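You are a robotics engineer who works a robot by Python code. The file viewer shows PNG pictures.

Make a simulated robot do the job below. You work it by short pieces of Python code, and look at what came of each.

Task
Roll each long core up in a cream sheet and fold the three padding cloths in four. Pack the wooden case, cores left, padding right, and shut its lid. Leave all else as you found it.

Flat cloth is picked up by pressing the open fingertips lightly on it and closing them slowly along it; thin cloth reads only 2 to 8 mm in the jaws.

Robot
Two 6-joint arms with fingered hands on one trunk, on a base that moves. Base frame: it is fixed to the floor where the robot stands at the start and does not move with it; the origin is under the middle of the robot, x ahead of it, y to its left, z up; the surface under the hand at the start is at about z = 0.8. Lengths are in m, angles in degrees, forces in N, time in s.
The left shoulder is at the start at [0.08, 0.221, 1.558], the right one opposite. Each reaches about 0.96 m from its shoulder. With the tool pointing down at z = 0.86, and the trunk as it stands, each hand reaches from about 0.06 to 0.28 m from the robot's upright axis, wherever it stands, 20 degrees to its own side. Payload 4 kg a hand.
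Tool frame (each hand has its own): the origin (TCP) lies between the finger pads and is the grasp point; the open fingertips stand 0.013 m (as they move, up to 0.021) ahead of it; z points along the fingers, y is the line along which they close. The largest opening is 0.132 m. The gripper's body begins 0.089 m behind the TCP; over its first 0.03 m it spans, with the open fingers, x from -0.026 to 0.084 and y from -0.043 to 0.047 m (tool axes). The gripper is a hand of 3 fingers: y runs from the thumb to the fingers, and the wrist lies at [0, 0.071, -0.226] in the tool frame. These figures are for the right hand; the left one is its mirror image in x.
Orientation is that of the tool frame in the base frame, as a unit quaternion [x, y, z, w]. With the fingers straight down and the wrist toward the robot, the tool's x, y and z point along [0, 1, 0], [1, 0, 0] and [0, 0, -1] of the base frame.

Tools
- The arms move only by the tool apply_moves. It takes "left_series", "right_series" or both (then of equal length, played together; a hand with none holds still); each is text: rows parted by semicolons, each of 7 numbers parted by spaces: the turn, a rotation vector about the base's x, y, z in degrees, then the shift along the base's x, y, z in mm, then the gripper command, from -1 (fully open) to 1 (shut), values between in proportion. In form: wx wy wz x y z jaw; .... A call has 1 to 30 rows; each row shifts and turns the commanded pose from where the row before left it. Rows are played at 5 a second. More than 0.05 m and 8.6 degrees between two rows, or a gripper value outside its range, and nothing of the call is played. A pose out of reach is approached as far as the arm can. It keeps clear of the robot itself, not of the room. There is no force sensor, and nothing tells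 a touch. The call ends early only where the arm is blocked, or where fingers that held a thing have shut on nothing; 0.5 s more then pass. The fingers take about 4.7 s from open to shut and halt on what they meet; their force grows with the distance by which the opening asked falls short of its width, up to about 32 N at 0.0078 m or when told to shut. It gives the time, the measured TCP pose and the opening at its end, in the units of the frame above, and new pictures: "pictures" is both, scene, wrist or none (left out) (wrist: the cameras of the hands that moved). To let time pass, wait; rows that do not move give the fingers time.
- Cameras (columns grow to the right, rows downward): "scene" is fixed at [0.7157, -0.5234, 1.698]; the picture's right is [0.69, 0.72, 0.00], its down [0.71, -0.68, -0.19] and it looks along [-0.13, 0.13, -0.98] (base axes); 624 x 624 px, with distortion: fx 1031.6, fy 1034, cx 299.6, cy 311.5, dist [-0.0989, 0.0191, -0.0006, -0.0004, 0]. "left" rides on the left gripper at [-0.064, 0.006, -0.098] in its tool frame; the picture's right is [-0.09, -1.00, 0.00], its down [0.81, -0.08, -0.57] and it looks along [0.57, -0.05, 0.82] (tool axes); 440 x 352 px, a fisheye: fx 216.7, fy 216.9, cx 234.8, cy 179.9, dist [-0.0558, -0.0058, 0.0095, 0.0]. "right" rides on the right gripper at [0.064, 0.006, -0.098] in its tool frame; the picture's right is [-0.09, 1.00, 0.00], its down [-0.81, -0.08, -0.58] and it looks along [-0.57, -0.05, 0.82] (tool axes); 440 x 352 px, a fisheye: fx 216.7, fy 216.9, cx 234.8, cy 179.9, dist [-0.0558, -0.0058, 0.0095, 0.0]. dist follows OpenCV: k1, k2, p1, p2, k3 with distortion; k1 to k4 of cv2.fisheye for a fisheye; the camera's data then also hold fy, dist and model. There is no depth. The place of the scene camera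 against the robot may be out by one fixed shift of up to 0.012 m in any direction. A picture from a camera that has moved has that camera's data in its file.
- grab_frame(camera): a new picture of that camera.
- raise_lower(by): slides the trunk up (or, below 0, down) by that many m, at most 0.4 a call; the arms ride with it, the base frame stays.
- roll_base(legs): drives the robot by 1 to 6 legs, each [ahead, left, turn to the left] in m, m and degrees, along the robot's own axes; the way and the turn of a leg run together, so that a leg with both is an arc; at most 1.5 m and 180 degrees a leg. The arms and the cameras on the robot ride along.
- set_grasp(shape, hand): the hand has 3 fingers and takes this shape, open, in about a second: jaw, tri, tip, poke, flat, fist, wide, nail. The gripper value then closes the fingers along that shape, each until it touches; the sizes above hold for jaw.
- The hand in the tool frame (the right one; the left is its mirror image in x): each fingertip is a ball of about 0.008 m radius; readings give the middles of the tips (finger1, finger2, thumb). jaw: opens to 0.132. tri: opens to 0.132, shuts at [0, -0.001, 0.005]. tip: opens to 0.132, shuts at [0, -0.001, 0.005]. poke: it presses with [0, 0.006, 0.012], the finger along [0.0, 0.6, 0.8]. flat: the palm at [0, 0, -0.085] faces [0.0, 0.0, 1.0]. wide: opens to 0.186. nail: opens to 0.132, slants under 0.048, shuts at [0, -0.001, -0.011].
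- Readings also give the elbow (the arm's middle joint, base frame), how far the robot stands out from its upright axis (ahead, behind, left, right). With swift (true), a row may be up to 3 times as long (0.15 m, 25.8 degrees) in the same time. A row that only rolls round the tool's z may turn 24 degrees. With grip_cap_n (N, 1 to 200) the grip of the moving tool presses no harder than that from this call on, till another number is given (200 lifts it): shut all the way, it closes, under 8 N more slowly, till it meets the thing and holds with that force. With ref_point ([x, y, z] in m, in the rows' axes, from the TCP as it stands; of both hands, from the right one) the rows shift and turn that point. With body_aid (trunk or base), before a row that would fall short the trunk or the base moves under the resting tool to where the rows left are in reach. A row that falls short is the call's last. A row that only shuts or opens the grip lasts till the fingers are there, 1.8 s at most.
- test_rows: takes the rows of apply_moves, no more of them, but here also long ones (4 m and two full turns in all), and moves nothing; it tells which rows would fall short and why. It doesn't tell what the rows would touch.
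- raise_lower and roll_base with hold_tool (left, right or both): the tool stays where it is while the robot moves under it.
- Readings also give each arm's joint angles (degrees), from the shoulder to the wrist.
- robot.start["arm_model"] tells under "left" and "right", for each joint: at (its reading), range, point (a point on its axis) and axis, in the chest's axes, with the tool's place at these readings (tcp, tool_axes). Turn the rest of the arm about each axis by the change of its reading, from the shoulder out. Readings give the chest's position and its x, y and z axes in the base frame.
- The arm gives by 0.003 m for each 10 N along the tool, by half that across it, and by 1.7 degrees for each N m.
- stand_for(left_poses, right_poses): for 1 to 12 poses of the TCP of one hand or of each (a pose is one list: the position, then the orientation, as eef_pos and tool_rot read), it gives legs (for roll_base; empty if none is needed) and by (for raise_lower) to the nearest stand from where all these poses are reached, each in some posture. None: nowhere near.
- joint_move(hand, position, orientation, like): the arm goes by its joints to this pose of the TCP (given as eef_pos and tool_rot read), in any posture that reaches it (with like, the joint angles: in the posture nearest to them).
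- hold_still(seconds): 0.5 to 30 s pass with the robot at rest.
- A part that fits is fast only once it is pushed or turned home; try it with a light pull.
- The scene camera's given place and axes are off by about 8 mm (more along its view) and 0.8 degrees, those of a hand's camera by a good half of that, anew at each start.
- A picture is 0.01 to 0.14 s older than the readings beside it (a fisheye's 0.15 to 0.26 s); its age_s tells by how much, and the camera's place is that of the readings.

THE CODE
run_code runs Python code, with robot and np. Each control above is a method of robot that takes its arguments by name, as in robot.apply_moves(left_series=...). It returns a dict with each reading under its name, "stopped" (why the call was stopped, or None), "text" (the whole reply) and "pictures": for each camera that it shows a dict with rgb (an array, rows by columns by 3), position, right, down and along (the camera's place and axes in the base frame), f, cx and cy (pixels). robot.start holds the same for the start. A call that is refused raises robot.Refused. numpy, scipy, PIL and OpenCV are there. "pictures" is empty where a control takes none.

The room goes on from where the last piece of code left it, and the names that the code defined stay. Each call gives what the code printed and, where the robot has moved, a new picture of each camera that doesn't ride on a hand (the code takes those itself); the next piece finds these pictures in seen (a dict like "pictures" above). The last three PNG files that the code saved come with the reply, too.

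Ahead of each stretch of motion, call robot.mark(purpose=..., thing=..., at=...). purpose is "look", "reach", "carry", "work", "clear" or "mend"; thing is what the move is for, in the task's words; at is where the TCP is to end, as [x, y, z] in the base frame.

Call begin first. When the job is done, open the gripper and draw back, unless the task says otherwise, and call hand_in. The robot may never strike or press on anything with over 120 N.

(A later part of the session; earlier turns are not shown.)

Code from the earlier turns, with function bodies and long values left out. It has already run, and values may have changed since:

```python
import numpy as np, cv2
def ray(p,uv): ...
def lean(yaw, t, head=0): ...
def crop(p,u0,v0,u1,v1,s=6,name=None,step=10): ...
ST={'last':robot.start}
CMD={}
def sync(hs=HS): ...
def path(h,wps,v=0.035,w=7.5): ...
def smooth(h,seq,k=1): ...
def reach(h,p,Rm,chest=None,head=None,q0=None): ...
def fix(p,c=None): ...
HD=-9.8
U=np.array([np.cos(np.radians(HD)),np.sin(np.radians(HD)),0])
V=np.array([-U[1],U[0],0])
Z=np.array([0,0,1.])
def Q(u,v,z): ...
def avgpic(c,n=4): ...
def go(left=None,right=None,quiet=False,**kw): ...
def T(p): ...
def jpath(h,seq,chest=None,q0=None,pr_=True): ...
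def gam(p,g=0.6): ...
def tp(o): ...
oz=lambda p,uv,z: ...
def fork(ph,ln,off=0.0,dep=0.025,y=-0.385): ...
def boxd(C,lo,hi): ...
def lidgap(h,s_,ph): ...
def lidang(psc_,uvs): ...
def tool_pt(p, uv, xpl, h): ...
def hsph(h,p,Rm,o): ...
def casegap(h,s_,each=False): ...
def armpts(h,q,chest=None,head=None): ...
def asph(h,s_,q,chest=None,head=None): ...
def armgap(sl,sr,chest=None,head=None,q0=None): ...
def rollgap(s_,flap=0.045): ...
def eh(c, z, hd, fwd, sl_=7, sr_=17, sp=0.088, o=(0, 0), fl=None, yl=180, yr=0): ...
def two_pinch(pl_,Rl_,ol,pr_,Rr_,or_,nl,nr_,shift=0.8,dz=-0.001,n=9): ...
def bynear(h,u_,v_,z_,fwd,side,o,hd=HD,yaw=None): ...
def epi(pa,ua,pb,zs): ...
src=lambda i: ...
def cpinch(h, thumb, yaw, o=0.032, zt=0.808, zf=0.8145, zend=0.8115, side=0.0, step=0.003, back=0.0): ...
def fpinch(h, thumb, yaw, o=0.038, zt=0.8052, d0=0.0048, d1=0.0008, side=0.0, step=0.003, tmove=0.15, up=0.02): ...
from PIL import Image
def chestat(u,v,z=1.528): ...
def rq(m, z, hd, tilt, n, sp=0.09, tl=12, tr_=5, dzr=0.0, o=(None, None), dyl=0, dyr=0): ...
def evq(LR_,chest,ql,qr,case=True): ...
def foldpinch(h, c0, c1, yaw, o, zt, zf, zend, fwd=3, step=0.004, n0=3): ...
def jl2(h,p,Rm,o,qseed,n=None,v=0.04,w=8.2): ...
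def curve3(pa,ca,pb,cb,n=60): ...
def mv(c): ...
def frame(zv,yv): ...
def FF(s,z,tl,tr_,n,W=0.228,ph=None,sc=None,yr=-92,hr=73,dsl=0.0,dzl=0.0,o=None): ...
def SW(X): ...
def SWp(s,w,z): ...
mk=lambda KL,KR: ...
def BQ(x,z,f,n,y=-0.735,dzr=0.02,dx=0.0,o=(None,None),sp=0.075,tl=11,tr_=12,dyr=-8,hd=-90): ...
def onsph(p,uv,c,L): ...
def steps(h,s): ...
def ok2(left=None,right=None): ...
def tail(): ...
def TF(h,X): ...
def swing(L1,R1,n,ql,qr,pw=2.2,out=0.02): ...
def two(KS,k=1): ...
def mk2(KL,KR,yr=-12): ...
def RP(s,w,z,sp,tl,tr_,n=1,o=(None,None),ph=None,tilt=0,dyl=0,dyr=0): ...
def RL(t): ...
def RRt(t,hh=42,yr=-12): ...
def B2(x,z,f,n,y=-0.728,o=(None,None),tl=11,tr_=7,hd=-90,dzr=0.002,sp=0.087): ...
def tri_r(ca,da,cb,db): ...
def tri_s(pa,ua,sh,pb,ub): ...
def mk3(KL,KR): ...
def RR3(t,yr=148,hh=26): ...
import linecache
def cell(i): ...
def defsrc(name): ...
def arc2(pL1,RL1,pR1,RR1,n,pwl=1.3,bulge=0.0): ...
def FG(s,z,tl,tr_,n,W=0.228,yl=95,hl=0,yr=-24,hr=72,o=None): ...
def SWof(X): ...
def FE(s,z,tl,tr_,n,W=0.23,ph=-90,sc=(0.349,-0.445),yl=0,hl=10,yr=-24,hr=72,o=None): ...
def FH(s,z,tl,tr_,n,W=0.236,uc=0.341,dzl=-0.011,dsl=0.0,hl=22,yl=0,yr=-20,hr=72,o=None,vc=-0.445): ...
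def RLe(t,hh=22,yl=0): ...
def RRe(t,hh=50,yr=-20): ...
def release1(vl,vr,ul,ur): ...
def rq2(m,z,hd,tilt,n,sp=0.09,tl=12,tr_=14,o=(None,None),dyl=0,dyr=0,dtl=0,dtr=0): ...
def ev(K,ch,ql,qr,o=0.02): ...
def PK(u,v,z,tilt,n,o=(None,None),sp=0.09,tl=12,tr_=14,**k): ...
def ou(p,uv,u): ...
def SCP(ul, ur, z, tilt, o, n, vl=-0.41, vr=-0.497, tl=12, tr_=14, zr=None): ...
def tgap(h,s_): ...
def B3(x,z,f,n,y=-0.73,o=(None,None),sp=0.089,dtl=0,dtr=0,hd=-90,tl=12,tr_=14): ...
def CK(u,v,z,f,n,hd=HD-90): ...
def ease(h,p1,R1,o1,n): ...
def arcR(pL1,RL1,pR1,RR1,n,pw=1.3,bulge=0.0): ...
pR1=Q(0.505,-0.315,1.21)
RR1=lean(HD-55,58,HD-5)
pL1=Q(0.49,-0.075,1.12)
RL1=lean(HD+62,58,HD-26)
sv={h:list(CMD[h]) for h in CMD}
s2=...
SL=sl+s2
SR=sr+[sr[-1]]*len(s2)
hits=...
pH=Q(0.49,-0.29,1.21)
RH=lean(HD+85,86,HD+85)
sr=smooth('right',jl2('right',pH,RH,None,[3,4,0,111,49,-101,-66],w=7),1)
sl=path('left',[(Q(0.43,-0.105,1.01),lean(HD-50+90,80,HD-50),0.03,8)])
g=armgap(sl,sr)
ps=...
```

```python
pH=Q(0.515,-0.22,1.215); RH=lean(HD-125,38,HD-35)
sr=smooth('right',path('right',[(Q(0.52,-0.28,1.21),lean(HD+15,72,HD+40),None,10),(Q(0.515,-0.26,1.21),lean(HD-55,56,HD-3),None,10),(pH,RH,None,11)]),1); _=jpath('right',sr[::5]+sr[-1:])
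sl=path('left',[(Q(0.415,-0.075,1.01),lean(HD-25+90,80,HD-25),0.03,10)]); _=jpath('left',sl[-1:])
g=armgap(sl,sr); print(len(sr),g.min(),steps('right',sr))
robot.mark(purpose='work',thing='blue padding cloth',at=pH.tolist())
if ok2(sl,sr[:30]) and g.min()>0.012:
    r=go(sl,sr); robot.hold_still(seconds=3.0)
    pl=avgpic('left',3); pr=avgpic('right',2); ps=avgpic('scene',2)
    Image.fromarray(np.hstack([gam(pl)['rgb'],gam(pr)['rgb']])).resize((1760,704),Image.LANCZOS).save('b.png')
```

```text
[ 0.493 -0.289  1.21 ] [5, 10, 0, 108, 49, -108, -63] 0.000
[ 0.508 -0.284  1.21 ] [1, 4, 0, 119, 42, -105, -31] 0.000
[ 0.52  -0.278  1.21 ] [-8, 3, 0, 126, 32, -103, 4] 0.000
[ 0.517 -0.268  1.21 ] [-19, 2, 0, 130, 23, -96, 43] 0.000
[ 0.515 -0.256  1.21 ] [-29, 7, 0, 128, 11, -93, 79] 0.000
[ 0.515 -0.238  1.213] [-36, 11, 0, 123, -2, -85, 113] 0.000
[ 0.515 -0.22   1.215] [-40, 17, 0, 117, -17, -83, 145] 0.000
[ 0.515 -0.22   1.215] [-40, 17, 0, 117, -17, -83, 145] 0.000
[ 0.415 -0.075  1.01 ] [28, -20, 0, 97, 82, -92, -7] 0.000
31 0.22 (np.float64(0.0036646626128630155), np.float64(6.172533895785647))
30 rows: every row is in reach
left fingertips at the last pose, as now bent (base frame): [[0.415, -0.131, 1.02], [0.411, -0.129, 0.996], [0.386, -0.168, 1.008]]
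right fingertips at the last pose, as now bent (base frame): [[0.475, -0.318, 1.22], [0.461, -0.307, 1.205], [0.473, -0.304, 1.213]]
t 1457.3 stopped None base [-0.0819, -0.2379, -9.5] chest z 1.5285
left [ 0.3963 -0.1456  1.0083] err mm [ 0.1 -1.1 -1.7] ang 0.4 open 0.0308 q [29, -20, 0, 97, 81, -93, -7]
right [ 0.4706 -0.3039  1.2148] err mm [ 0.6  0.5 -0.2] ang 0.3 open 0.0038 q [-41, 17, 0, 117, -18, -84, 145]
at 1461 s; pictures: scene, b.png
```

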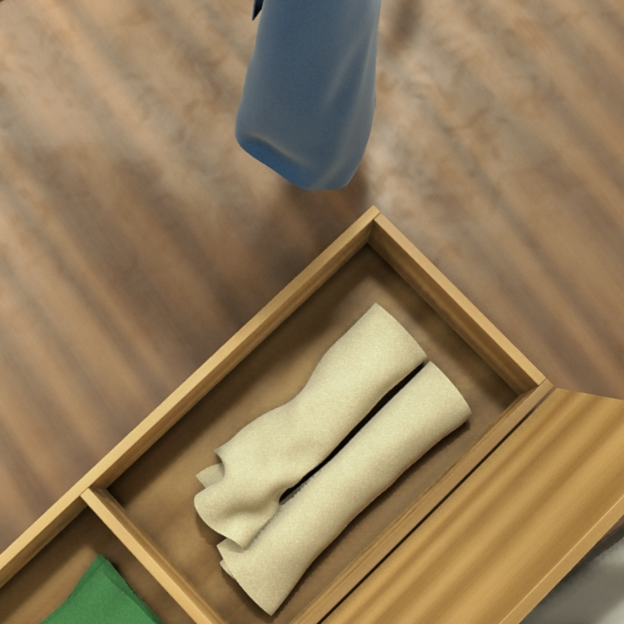

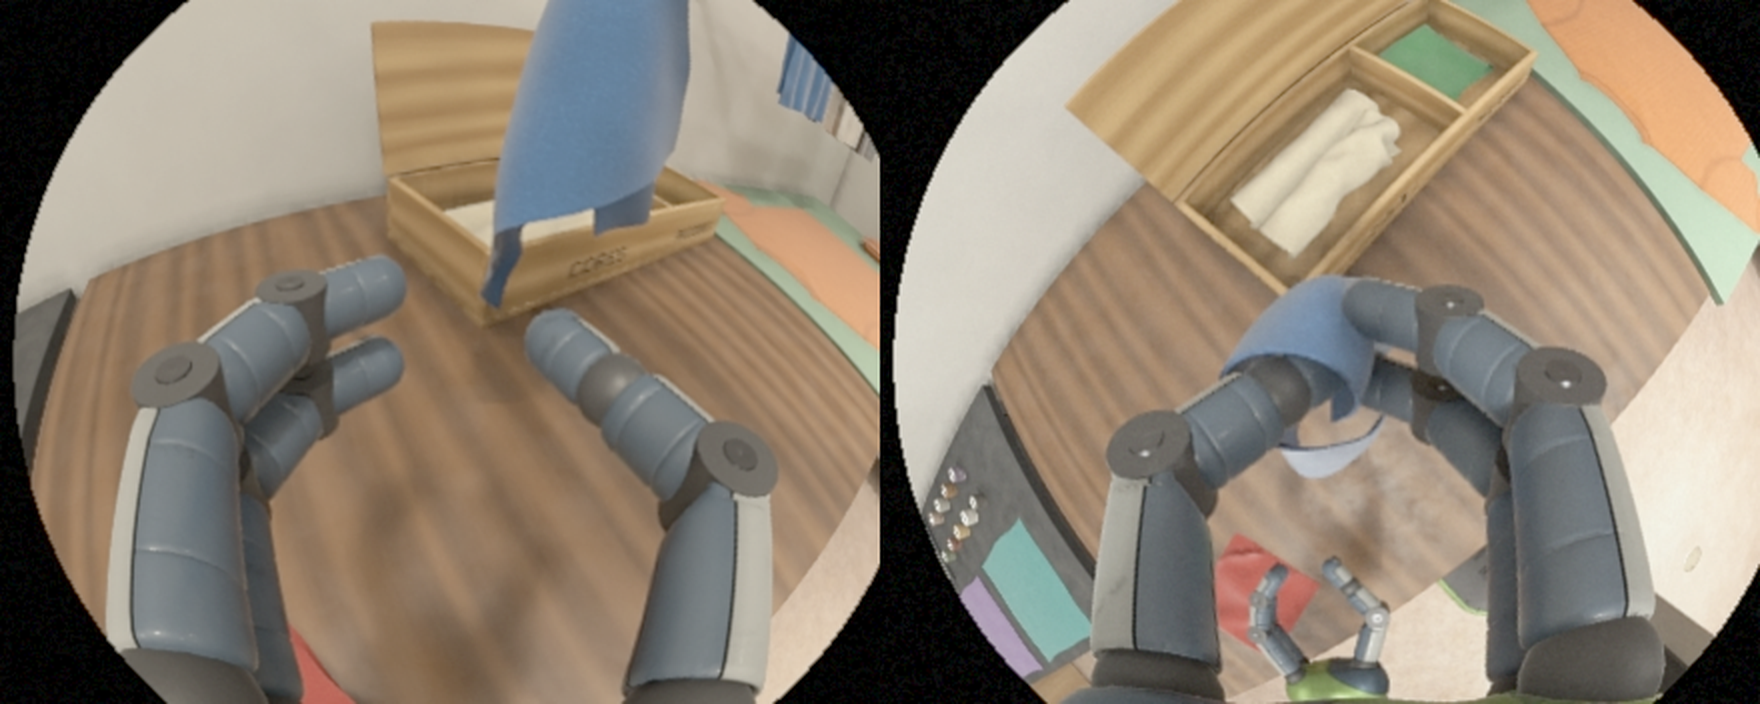

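```python
pH=Q(0.52,-0.24,1.215); RH=lean(HD+62,52,HD-25)
sr=smooth('right',path('right',[(Q(0.515,-0.24,1.21),lean(HD-70,58,HD-20),None,8),(Q(0.52,-0.24,1.21),lean(HD-10,68,HD-15),None,8),(pH,RH,None,10)]),1); _=jpath('right',sr[::4]+sr[-1:])
g=armgap(None,sr); print(len(sr),g.min(),steps('right',sr))
robot.mark(purpose='work',thing='blue padding cloth',at=pH.tolist())
if ok2(None,sr) and g.min()>0.012:
    r=go(None,sr); robot.hold_still(seconds=3.0)
    pl=avgpic('left',3); pr=avgpic('right',2); ps=avgpic('scene',2)
    Image.fromarray(np.hstack([gam(pl)['rgb'],gam(pr)['rgb']])).resize((1760,704),Image.LANCZOS).save('b.png')
```

```text
[ 0.515 -0.223  1.214] [-40, 16, 0, 117, -15, -84, 138] 0.000
[ 0.515 -0.232  1.212] [-39, 13, 0, 120, -9, -88, 111] 0.000
[ 0.516 -0.24   1.21 ] [-38, 11, 0, 121, -7, -95, 84] 0.000
[ 0.518 -0.24   1.21 ] [-41, 13, 0, 118, -17, -108, 60] 0.000
[ 0.52 -0.24  1.21] [-42, 15, 0, 114, -30, -115, 32] 0.019
[ 0.52  -0.24   1.212] [-44, 21, 0, 108, -49, -115, -1] 0.102
[ 0.52  -0.24   1.215] [-46, 25, 0, 98, -71, -115, -36] 0.103
[ 0.52  -0.24   1.215] [-47, 26, 0, 96, -75, -115, -44] 0.092
26 0.165 (np.float64(0.0025769410160110706), np.float64(7.873192562625395))
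26 rows: right hand would fall short: row 17, 18, 19, 20, 21, 22, 23, 24, 25, 26 (row 17: joint 5 at its end (1 is at the shoulder); short by 0.002 m and 4.0 degrees; no clear posture reaches the last pose from here; it does with the base 0.0 m ahead and 0.2 to the left; it does with the tool turned by [14.0, -12.0, 24.0] degrees about the base axes; with body_aid the robot looks for a place from which the rows are in reach)
right fingertips at the last pose, as now bent (base frame): [[0.472, -0.316, 1.204], [0.482, -0.327, 1.223], [0.469, -0.329, 1.214]]
at 1461 s; pictures: scene
```

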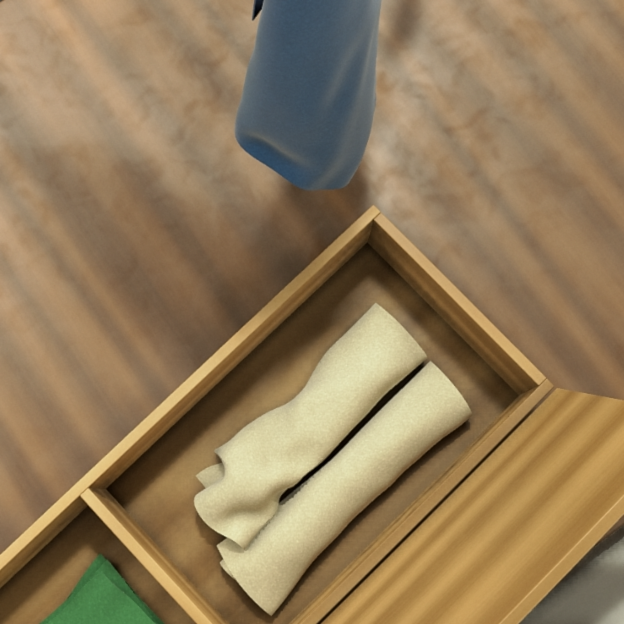

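```python
for v in (-0.26,-0.32,-0.38):
  for hh,t in [(0,55),(0,65),(-15,65),(-15,75),(20,50)]:
    q,e=reach('right',Q(0.52,v,1.20),lean(HD+hh+90,t,HD+hh),q0=[-30,15,0,110,-50,-110,-50]); print(v,hh,t,np.round(q).astype(int).tolist(),round(e,3))
```

```text
-0.26 0 55 [-43, 10, 0, 114, -67, -104, -56] 0.0
-0.26 0 65 [-45, 6, 0, 114, -72, -98, -45] 0.0
-0.26 -15 65 [-47, 14, 0, 104, -79, -112, -39] 0.0
-0.26 -15 75 [-49, 11, 0, 101, -84, -108, -29] 0.0
-0.26 20 50 [-36, 6, 0, 123, -51, -91, -74] 0.0
-0.32 0 55 [-36, 5, 0, 121, -64, -99, -60] 0.0
-0.32 0 65 [-38, 0, 0, 120, -69, -92, -48] 0.0
-0.32 -15 65 [-42, 8, 0, 112, -77, -107, -42] 0.0
-0.32 -15 75 [-43, 5, 0, 109, -83, -103, -31] 0.0
-0.32 20 50 [-28, 1, 0, 129, -46, -86, -79] 0.0
-0.38 0 55 [-28, 0, 0, 127, -60, -94, -64] 0.0
-0.38 0 65 [-30, -5, 0, 126, -65, -86, -51] 0.0
-0.38 -15 65 [-35, 2, 0, 118, -75, -102, -45] 0.0
-0.38 -15 75 [-36, -1, 0, 115, -80, -97, -33] 0.0
-0.38 20 50 [-18, -2, 0, 132, -39, -82, -85] 0.0
at 1461 s; pictures: none, as the robot has not moved
```

```python
pH=Q(0.52,-0.29,1.205); RH=lean(HD+78,58,HD-12)
sr=smooth('right',path('right',[(Q(0.515,-0.26,1.21),lean(HD-68,58,HD-14),None,8),(Q(0.52,-0.28,1.205),lean(HD-5,70,HD-4),None,9),(Q(0.52,-0.29,1.205),lean(HD+38,65,HD-6),None,6),(pH,RH,None,6)]),1); _=jpath('right',sr[::4]+sr[-1:])
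g=armgap(None,sr); print(len(sr),g.min(),steps('right',sr))
if ok2(None,sr) and g.min()>0.012:
    r=go(None,sr); robot.hold_still(seconds=3.0)
    pl=avgpic('left',3); pr=avgpic('right',2); ps=avgpic('scene',2)
    Image.fromarray(np.hstack([gam(pl)['rgb'],gam(pr)['rgb']])).resize((1760,704),Image.LANCZOS).save('b.png')
```

```text
[ 0.515 -0.225  1.214] [-39, 16, 0, 118, -14, -83, 138] 0.000
[ 0.515 -0.245  1.212] [-36, 10, 0, 123, -5, -85, 108] 0.000
[ 0.516 -0.262  1.209] [-33, 6, 0, 126, 0, -92, 79] 0.000
[ 0.518 -0.271  1.207] [-34, 6, 0, 126, -7, -100, 55] 0.000
[ 0.52  -0.28   1.205] [-34, 5, 0, 125, -18, -104, 30] 0.000
[ 0.52  -0.287  1.205] [-37, 8, 0, 121, -37, -114, 4] 0.000
[ 0.52  -0.29   1.205] [-40, 11, 0, 116, -57, -115, -24] 0.005
[ 0.52  -0.29   1.205] [-43, 12, 0, 111, -74, -111, -50] 0.000
[ 0.52  -0.29   1.205] [-43, 12, 0, 111, -74, -111, -50] 0.000
29 0.196 (np.float64(0.005038911092686624), np.float64(7.4229705793985294))
29 rows: every row is in reach
right fingertips at the last pose, as now bent (base frame): [[0.462, -0.366, 1.193], [0.473, -0.373, 1.213], [0.463, -0.378, 1.204]]
t 1467.0 stopped None base [-0.0819, -0.2379, -9.5] chest z 1.5285
left [ 0.396  -0.1458  1.0084] err mm [-0.2 -1.3 -1.6] ang 0.4 open 0.0308 q [29, -20, 0, 97, 81, -93, -7]
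right [ 0.4636 -0.3729  1.2042] err mm [ 0.5  1.4 -0.8] ang 0.3 open 0.0034 q [-44, 12, 0, 112, -74, -111, -50]
at 1470 s; pictures: scene, b.png
```

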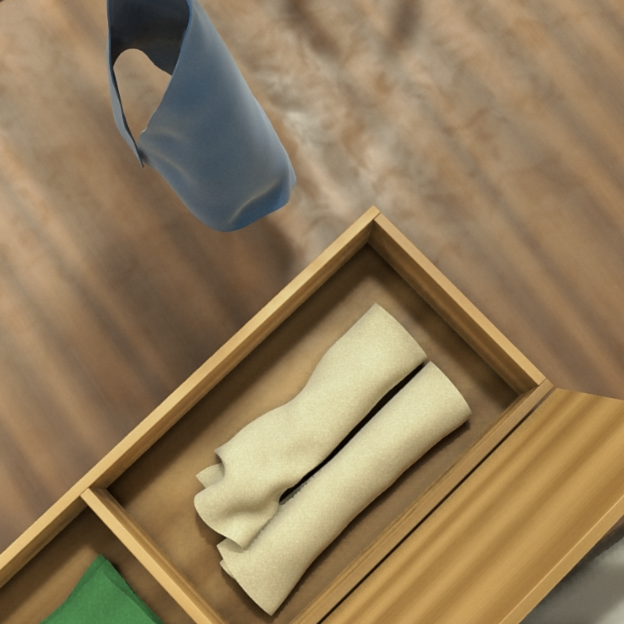

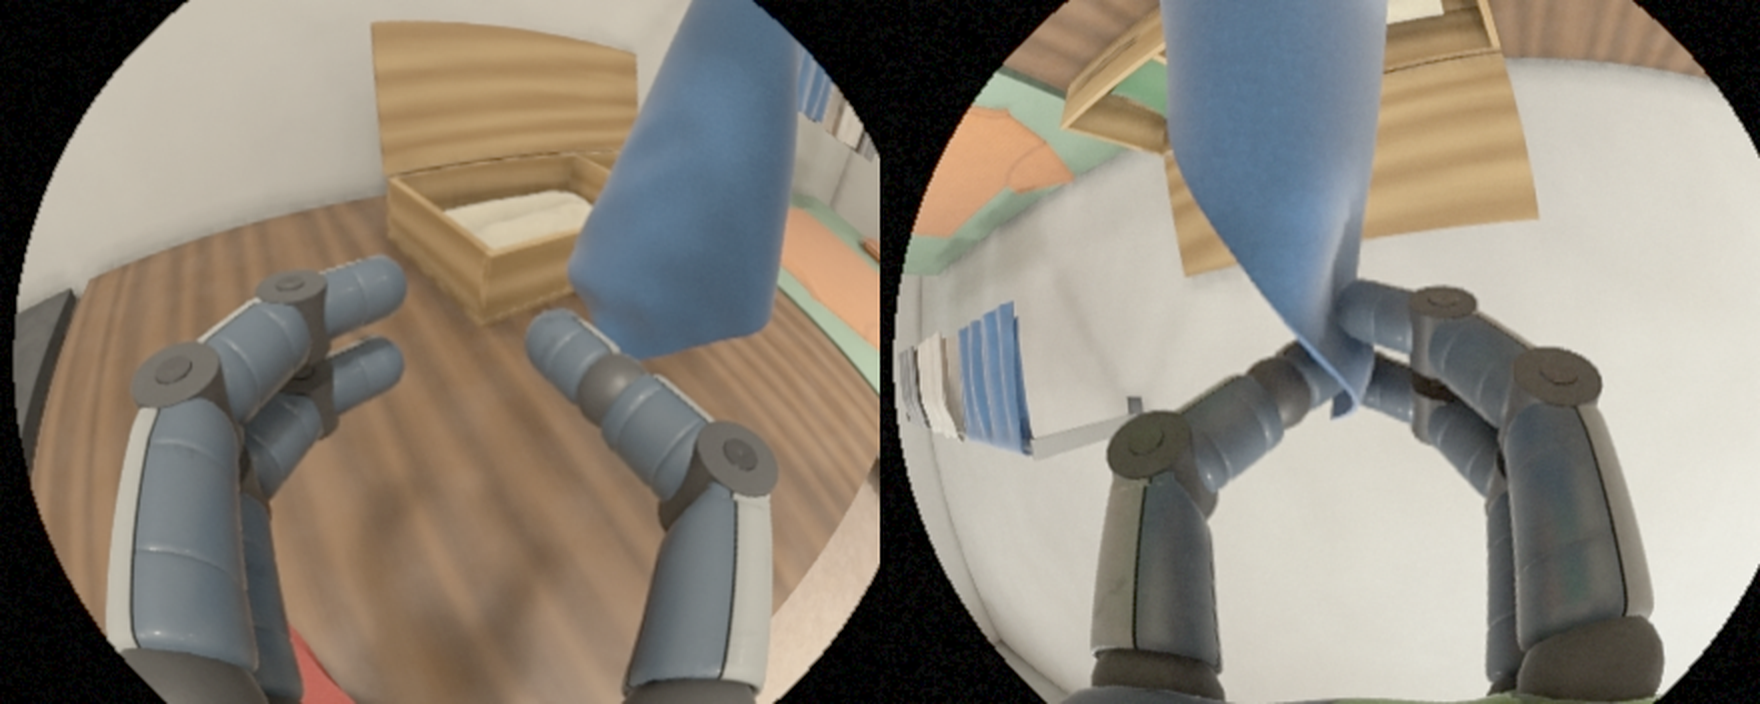

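```python
q0=ST['last']['right_joint angles']
for v in (-0.29,-0.24):
  for yw,hh,t in [(150,-12,40),(170,-12,35),(190,-12,30),(190,-30,35),(205,-30,35),(205,-40,40),(220,-40,40)]:
    q,e=reach('right',Q(0.50,v,1.205),lean(HD+yw,t,HD+hh),q0=[-40,12,0,115,-60,-90,-120]); print(v,yw,hh,t,np.round(q).astype(int).tolist(),round(e,3))
print(T(oz(ps,(143,167),0.99)).round(3),T(oz(ps,(113,80),1.0)).round(3))
```

```text
-0.29 150 -12 40 [-41, 5, 0, 122, -65, -78, -121] 0.0
-0.29 170 -12 35 [-37, 4, 0, 126, -50, -71, -144] 0.0
-0.29 190 -12 30 [-33, 5, 0, 128, -29, -71, -169] 0.0
-0.29 190 -30 35 [-38, 7, 0, 124, -41, -73, -171] 0.0
-0.29 205 -30 35 [-36, 7, 0, 126, -28, -74, -172] 0.09
-0.29 205 -40 40 [-39, 9, 0, 122, -37, -75, -172] 0.099
-0.29 220 -40 40 [-37, 12, 0, 123, -25, -80, -172] 0.189
-0.24 150 -12 40 [-47, 9, 0, 116, -69, -81, -118] 0.0
-0.24 170 -12 35 [-43, 9, 0, 120, -55, -74, -140] 0.0
-0.24 190 -12 30 [-39, 9, 0, 123, -35, -72, -164] 0.0
-0.24 190 -30 35 [-44, 11, 0, 118, -46, -75, -167] 0.0
-0.24 205 -30 35 [-41, 11, 0, 120, -34, -74, -172] 0.064
-0.24 205 -40 40 [-44, 13, 0, 116, -41, -76, -172] 0.074
-0.24 220 -40 40 [-43, 15, 0, 117, -30, -80, -172] 0.164
[ 0.533 -0.354  0.99 ] [ 0.468 -0.338  1.   ]
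at 1470 s; pictures: none, as the robot has not moved
```

```python
pH=Q(0.46,-0.29,1.21); RH=lean(HD+188,32,HD-18)
sr=smooth('right',path('right',[(Q(0.49,-0.29,1.207),lean(HD+135,44,HD-14),None,9),(pH,RH,None,9)]),1); _=jpath('right',sr[::4]+sr[-1:])
sl=path('left',[(Q(0.475,-0.135,1.0),lean(HD-62+90,82,HD-62),0.028,14)]); _=jpath('left',sl[-1:])
g=armgap(sl,sr); print(len(sr),g.min(),steps('right',sr))
robot.mark(purpose='work',thing='blue padding cloth',at=pH.tolist())
if ok2(sl,sr) and g.min()>0.012:
    r=go(sl,sr); robot.hold_still(seconds=3.0)
    pl=avgpic('left',3); pr=avgpic('right',2); ps=avgpic('scene',2)
    Image.fromarray(np.hstack([gam(pl)['rgb'],gam(pr)['rgb']])).resize((1760,704),Image.LANCZOS).save('b.png')
```

```text
[ 0.517 -0.29   1.205] [-43, 11, 0, 112, -75, -108, -56] 0.000
[ 0.503 -0.29   1.206] [-44, 8, 0, 116, -78, -97, -81] 0.000
[ 0.49  -0.29   1.207] [-44, 5, 0, 120, -75, -86, -106] 0.000
[ 0.477 -0.29   1.208] [-43, 2, 0, 127, -62, -76, -131] 0.000
[ 0.463 -0.29   1.21 ] [-40, 1, 0, 132, -43, -73, -159] 0.000
[ 0.46 -0.29  1.21] [-39, 2, 0, 133, -39, -74, -166] 0.000
[ 0.475 -0.135  1.   ] [17, 9, 0, 65, 74, -115, -16] 0.007
18 0.185 (np.float64(0.0033499585403736504), np.float64(6.586792599771973))
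18 rows: every row is in reach
left fingertips at the last pose, as now bent (base frame): [[0.469, -0.215, 1.01], [0.468, -0.212, 0.986], [0.423, -0.227, 0.998]]
right fingertips at the last pose, as now bent (base frame): [[0.401, -0.375, 1.208], [0.402, -0.352, 1.202], [0.409, -0.363, 1.211]]
t 1474.5 stopped None base [-0.0819, -0.2379, -9.5] chest z 1.5285
left [ 0.4434 -0.2143  0.9983] err mm [-1.7 -0.4 -1.7] ang 1.6 open 0.0301 q [18, 7, 0, 68, 75, -115, -15]
right [ 0.4046 -0.3625  1.2092] err mm [ 0.7  1.6 -0.8] ang 0.2 open 0.0034 q [-40, 2, 0, 133, -40, -75, -165]
at 1478 s; pictures: scene, b.png
```

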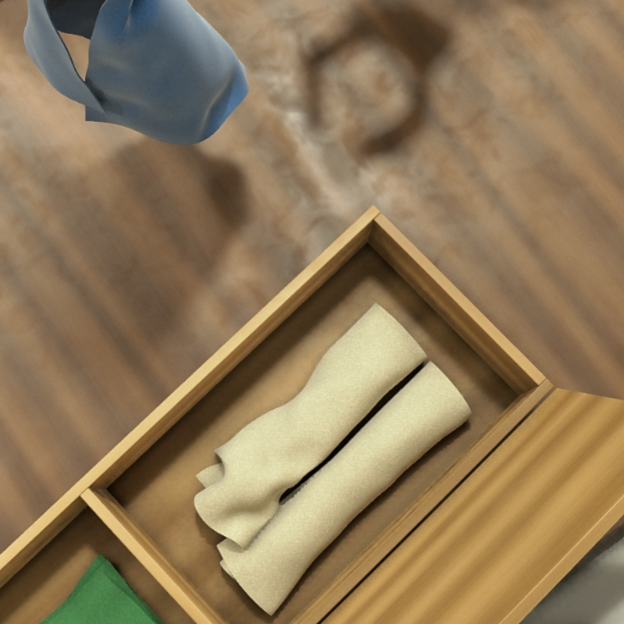

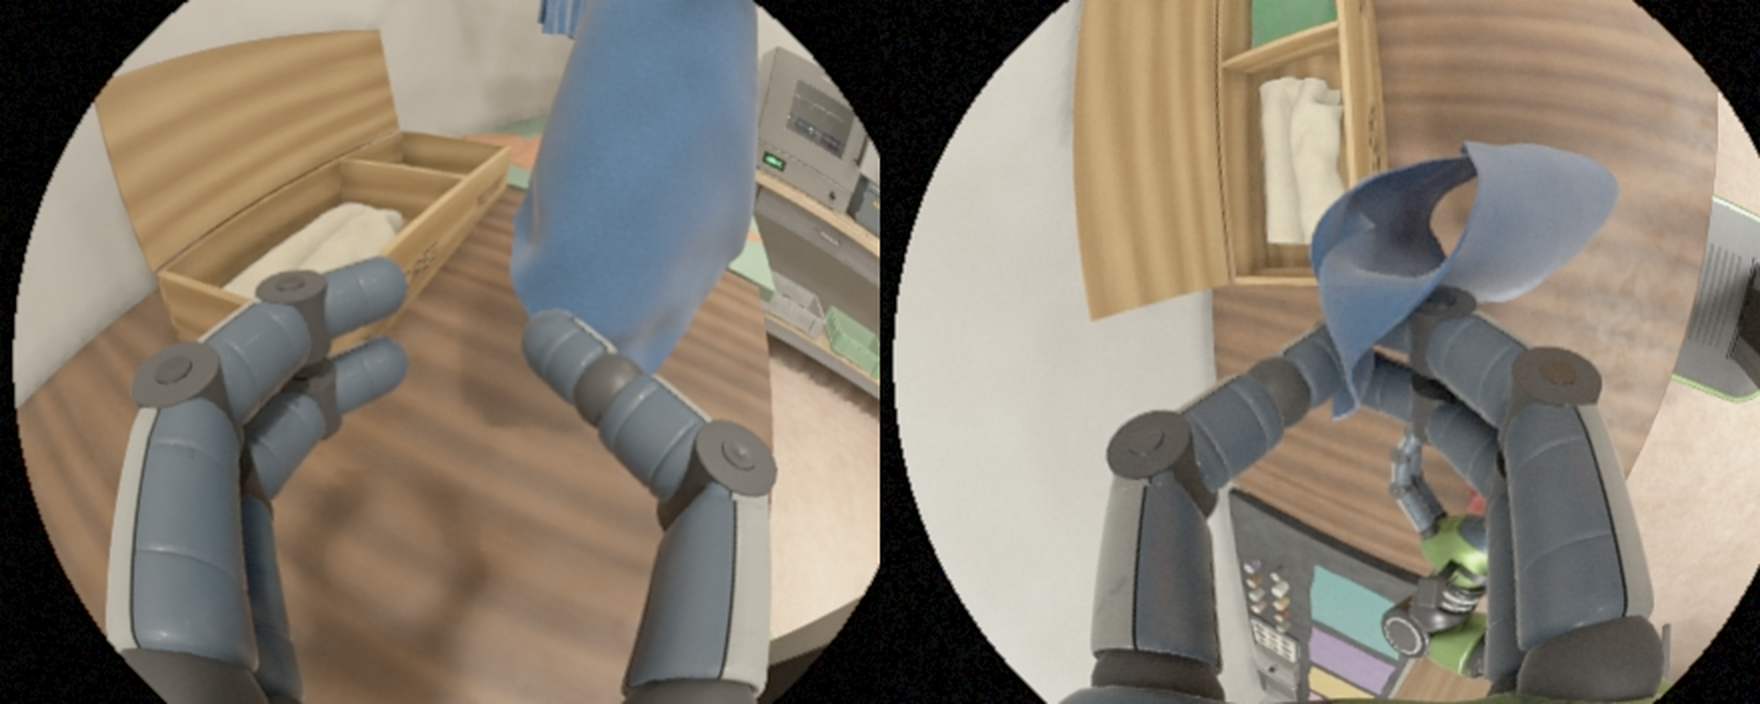

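```python
ps0=ps; robot.hold_still(seconds=6.0); ps=avgpic('scene',2); pl=avgpic('left',3); pr=avgpic('right',3)
Image.fromarray(np.hstack([gam(ps0,.6)['rgb'][:180,:280],gam(ps,.6)['rgb'][:180,:280]])).resize((1680,540),Image.LANCZOS).save('c.png')
crop(gam(pl,.6),240,60,400,220,5,'a.png')
c=np.asarray(fix(pl)['position']); d=ray(pl,(322,190))[0]
for t in (0.24,0.27,0.30,0.33): Y=c+t*d; print(T(Y).round(3),round(float(np.linalg.norm(Y-CMD['right'][0])),3))
```

```text
[ 0.419 -0.249  0.921] 0.295
[ 0.416 -0.273  0.902] 0.311
[ 0.414 -0.296  0.884] 0.33
[ 0.412 -0.319  0.865] 0.35
at 1484 s; pictures: scene, c.png, a.png
```

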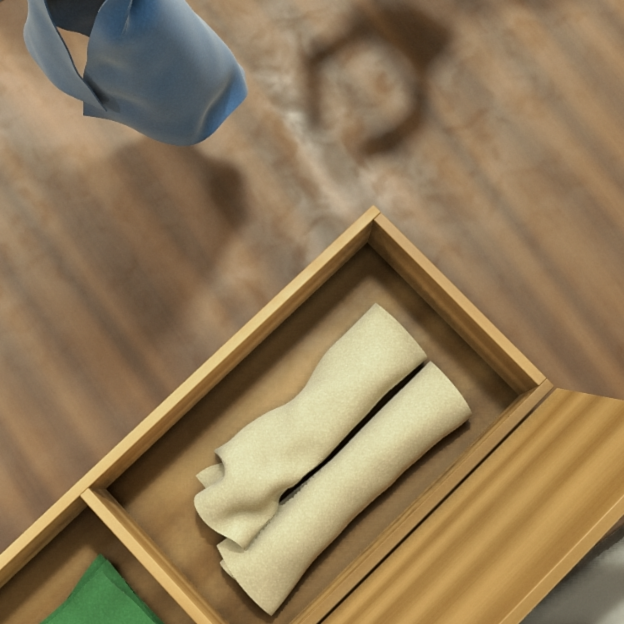

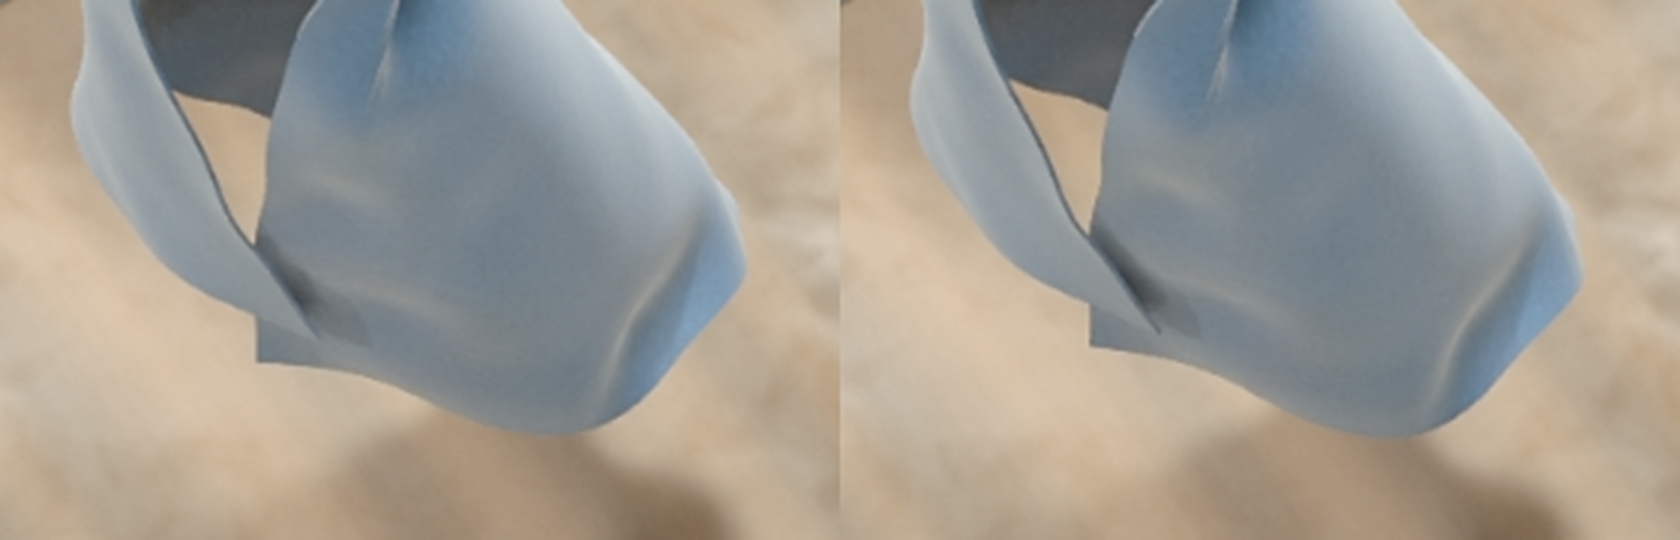

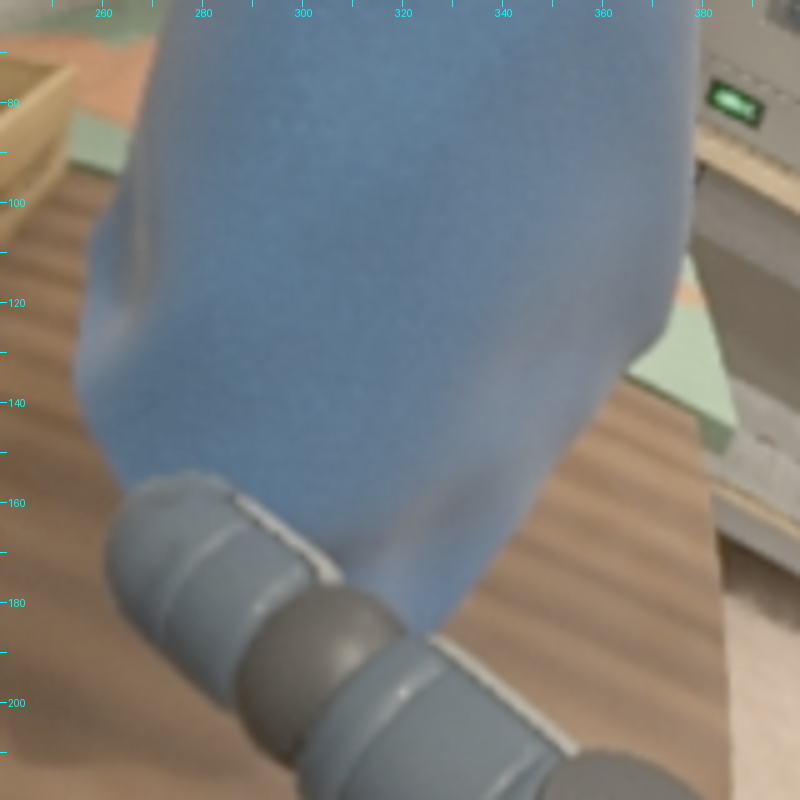

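```python
sync(('left',))
for u,v,yw,t,hh in [(0.46,-0.29,185,58,100),(0.46,-0.29,180,60,110),(0.46,-0.29,175,65,115),(0.46,-0.27,180,60,120)]:
    s=path('right',[(Q(u,v,1.21),lean(HD+yw,t,HD+hh),None,12)]); print(yw,t,hh,end=' '); _=jpath('right',s[5:6]+s[-1:])
```

```text
185 58 100 [ 0.46 -0.29  1.21] [-15, 6, 0, 134, 9, -84, -159] 0.000
[ 0.46 -0.29  1.21] [3, 7, 0, 119, 49, -83, -151] 0.000
180 60 110 [ 0.46 -0.29  1.21] [-14, 10, 0, 131, 9, -92, -157] 0.000
[ 0.46 -0.29  1.21] [3, 13, 0, 113, 48, -93, -144] 0.000
175 65 115 [ 0.46 -0.29  1.21] [-14, 12, 0, 129, 9, -96, -154] 0.000
[ 0.46 -0.29  1.21] [3, 16, 0, 108, 50, -98, -138] 0.000
180 60 120 [ 0.46 -0.28  1.21] [-16, 14, 0, 128, 7, -97, -156] 0.000
[ 0.46 -0.27  1.21] [-1, 19, 0, 107, 46, -100, -140] 0.000
at 1484 s; pictures: none, as the robot has not moved
```

```python
pH=Q(0.46,-0.29,1.21)
sr=path('right',[(pH,lean(HD+188,42,HD+45),None,6),(pH,lean(HD+188,58,HD+115),None,9)]); _=jpath('right',sr[2::4]+sr[-1:])
g=armgap(None,sr); print(g.min())
if ok2(None,sr) and g.min()>0.012:
    r=go(None,sr); robot.hold_still(seconds=3.0)
    pl=avgpic('left',3); pr=avgpic('right',2); ps=avgpic('scene',2)
    Image.fromarray(np.hstack([gam(pl)['rgb'],gam(pr)['rgb']])).resize((1760,704),Image.LANCZOS).save('b.png')
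```

```text
[ 0.46 -0.29  1.21] [-28, -4, 0, 139, -18, -65, -161] 0.000
[ 0.46 -0.29  1.21] [-12, -6, 0, 138, 14, -60, -162] 0.000
[ 0.46 -0.29  1.21] [-2, 6, 0, 127, 35, -82, -157] 0.000
[ 0.46 -0.29  1.21] [2, 15, 0, 110, 51, -95, -150] 0.000
[ 0.46 -0.29  1.21] [2, 15, 0, 110, 51, -95, -150] 0.000
0.222
15 rows: every row is in reach
right fingertips at the last pose, as now bent (base frame): [[0.398, -0.367, 1.199], [0.401, -0.354, 1.219], [0.409, -0.361, 1.208]]
t 1487.9 stopped None base [-0.0819, -0.2379, -9.5] chest z 1.5285
left [ 0.4435 -0.2151  0.9985] err mm [ 0.1 -0.8  0.2] ang 0.2 open 0.0301 q [18, 7, 0, 68, 75, -115, -15]
right [ 0.4046 -0.3628  1.2091] err mm [ 0.7  1.3 -0.9] ang 0.4 open 0.0032 q [1, 15, 0, 112, 50, -95, -149]
at 1493 s; pictures: scene, b.png
```

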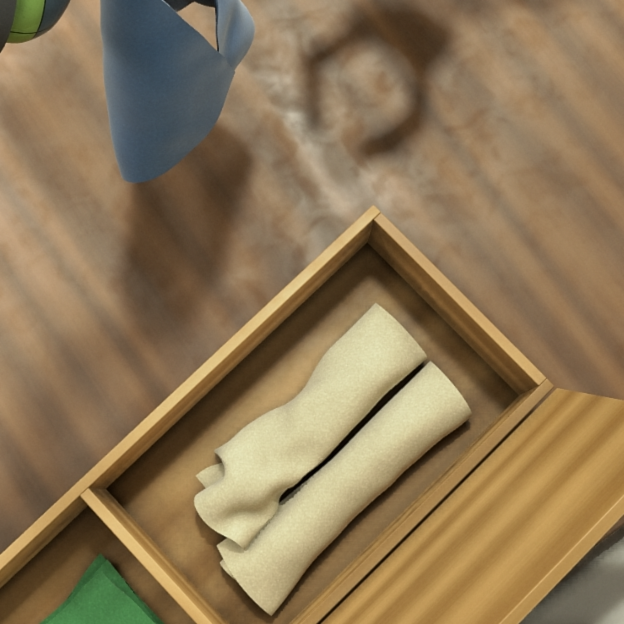

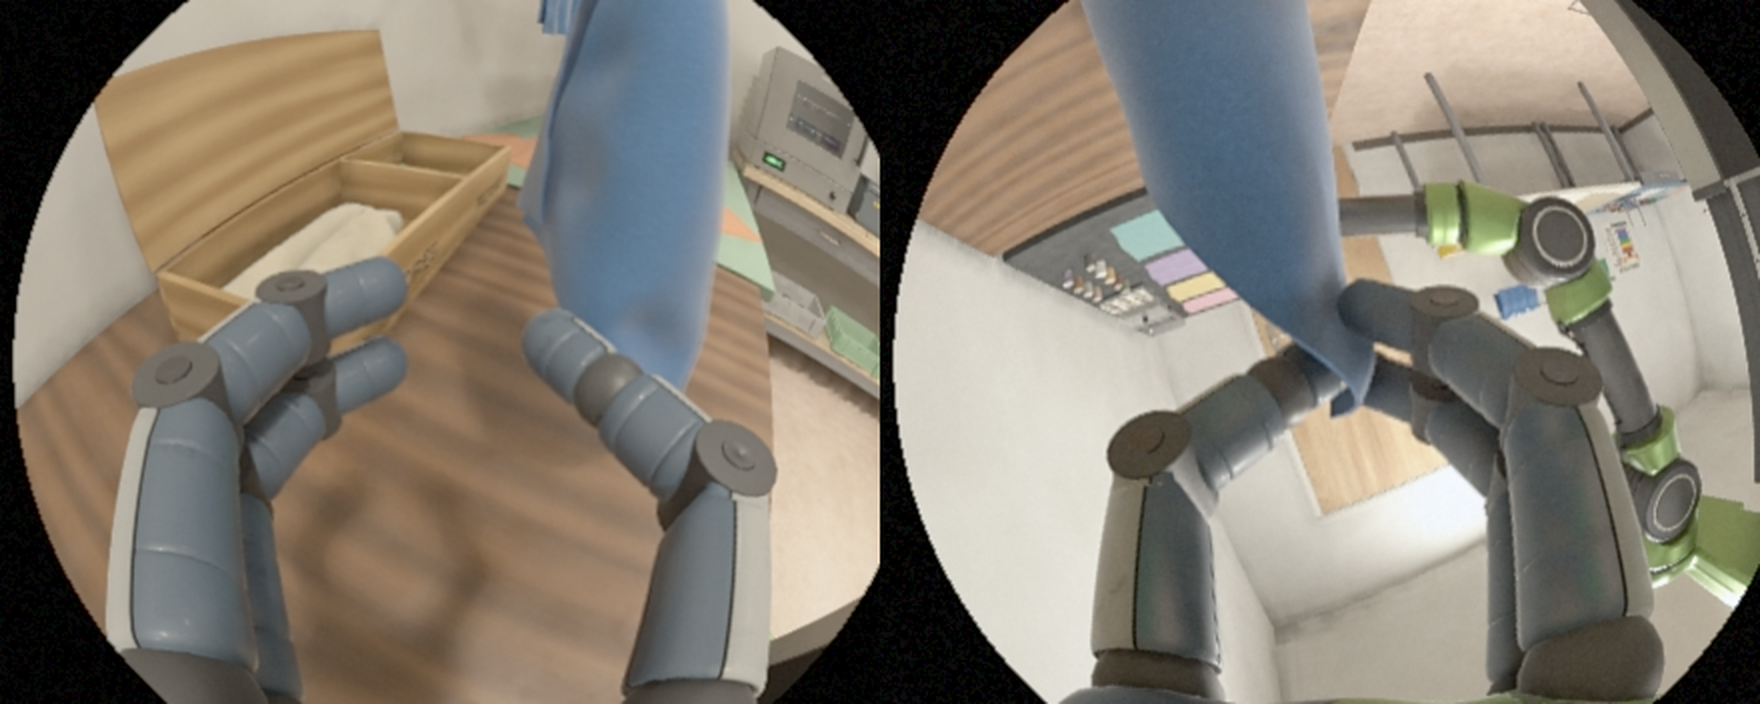

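```python
ps=avgpic('scene',4); pl=avgpic('left',5)
crop(gam(ps,.5),170,0,270,140,8,'c.png'); crop(gam(pl,.55),245,0,320,150,8,'a.png')
```

```text
at 1493 s; pictures: c.png, a.png
```

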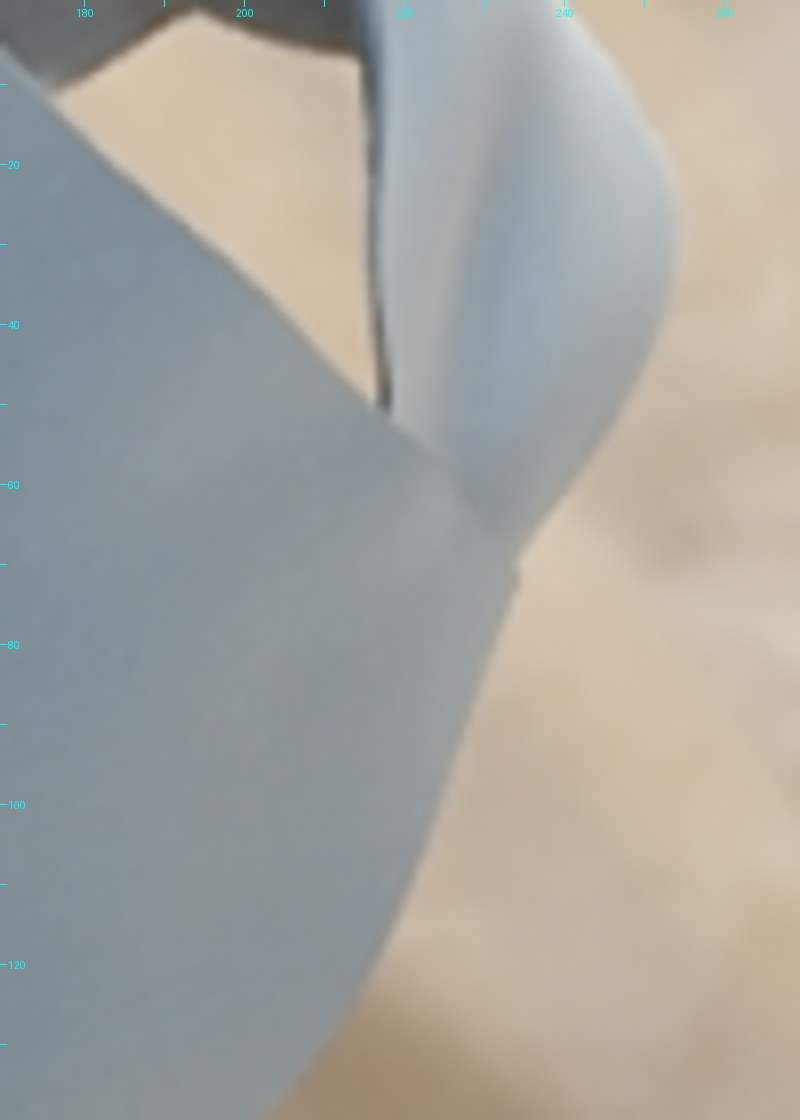

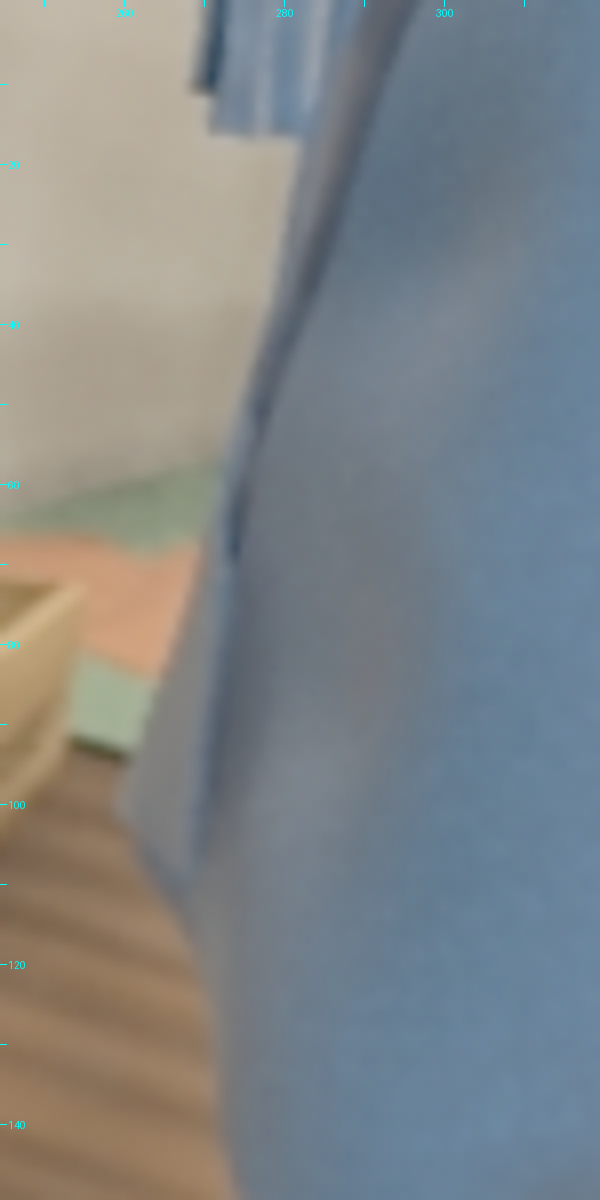

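```python
for u,v,yw,t,hh in [(0.49,-0.29,205,55,132),(0.49,-0.29,210,55,130),(0.49,-0.27,212,55,135),(0.49,-0.27,208,50,135)]:
    s=path('right',[(Q(u,v,1.21),lean(HD+yw,t,HD+hh),None,6)]); print(yw,t,hh,end=' '); _=jpath('right',s[-1:])
sr=ease('right',Q(0.49,-0.29,1.21),lean(HD+206,56,HD+132),None,8)
sl=path('left',[(Q(0.53,-0.185,1.045),lean(HD-66+90,80,HD-66),0.026,8)]); _=jpath('left',sl[-1:])
g=armgap(sl,sr); print(g.min())
robot.mark(purpose='reach',thing='blue padding cloth corner',at=sl[-1][0].tolist())
if ok2(sl,sr) and g.min()>0.012 and jpath('left',sl[-1:],pr_=False)[0][1]<0.002:
    r=go(sl,sr); robot.hold_still(seconds=3.0)
    pl=avgpic('left',5); ps=avgpic('scene',4)
    crop(gam(ps,.5),150,0,330,180,5,'c.png',step=20); crop(gam(pl,.55),190,0,350,210,5,'a.png')
```

```text
205 55 132 [ 0.49 -0.29  1.21] [0, 27, 0, 94, 55, -102, -163] 0.000
210 55 130 [ 0.49 -0.29  1.21] [0, 26, 0, 95, 58, -100, -168] 0.000
212 55 135 [ 0.49 -0.27  1.21] [-3, 28, 0, 91, 57, -101, -167] 0.000
208 50 135 [ 0.49 -0.27  1.21] [-4, 28, 0, 95, 51, -102, -165] 0.000
[ 0.53  -0.185  1.045] [9, 16, 0, 64, 77, -113, -7] 0.000
0.167
8 rows: every row is in reach
left fingertips at the last pose, as now bent (base frame): [[0.515, -0.274, 1.056], [0.513, -0.271, 1.032], [0.469, -0.283, 1.044]]
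right fingertips at the last pose, as now bent (base frame): [[0.429, -0.374, 1.199], [0.428, -0.36, 1.218], [0.438, -0.365, 1.208]]
t 1495.1 stopped None base [-0.0819, -0.2379, -9.5] chest z 1.5285
left [ 0.491  -0.2736  1.0449] err mm [ 0.2 -1.1 -0.1] ang 0.2 open 0.0263 q [9, 15, 0, 66, 78, -114, -7]
right [ 0.4343 -0.3667  1.2094] err mm [ 0.8  2.5 -0.6] ang 0.4 open 0.0032 q [-1, 26, 0, 95, 56, -102, -163]
at 1498 s; pictures: scene, c.png, a.png
```

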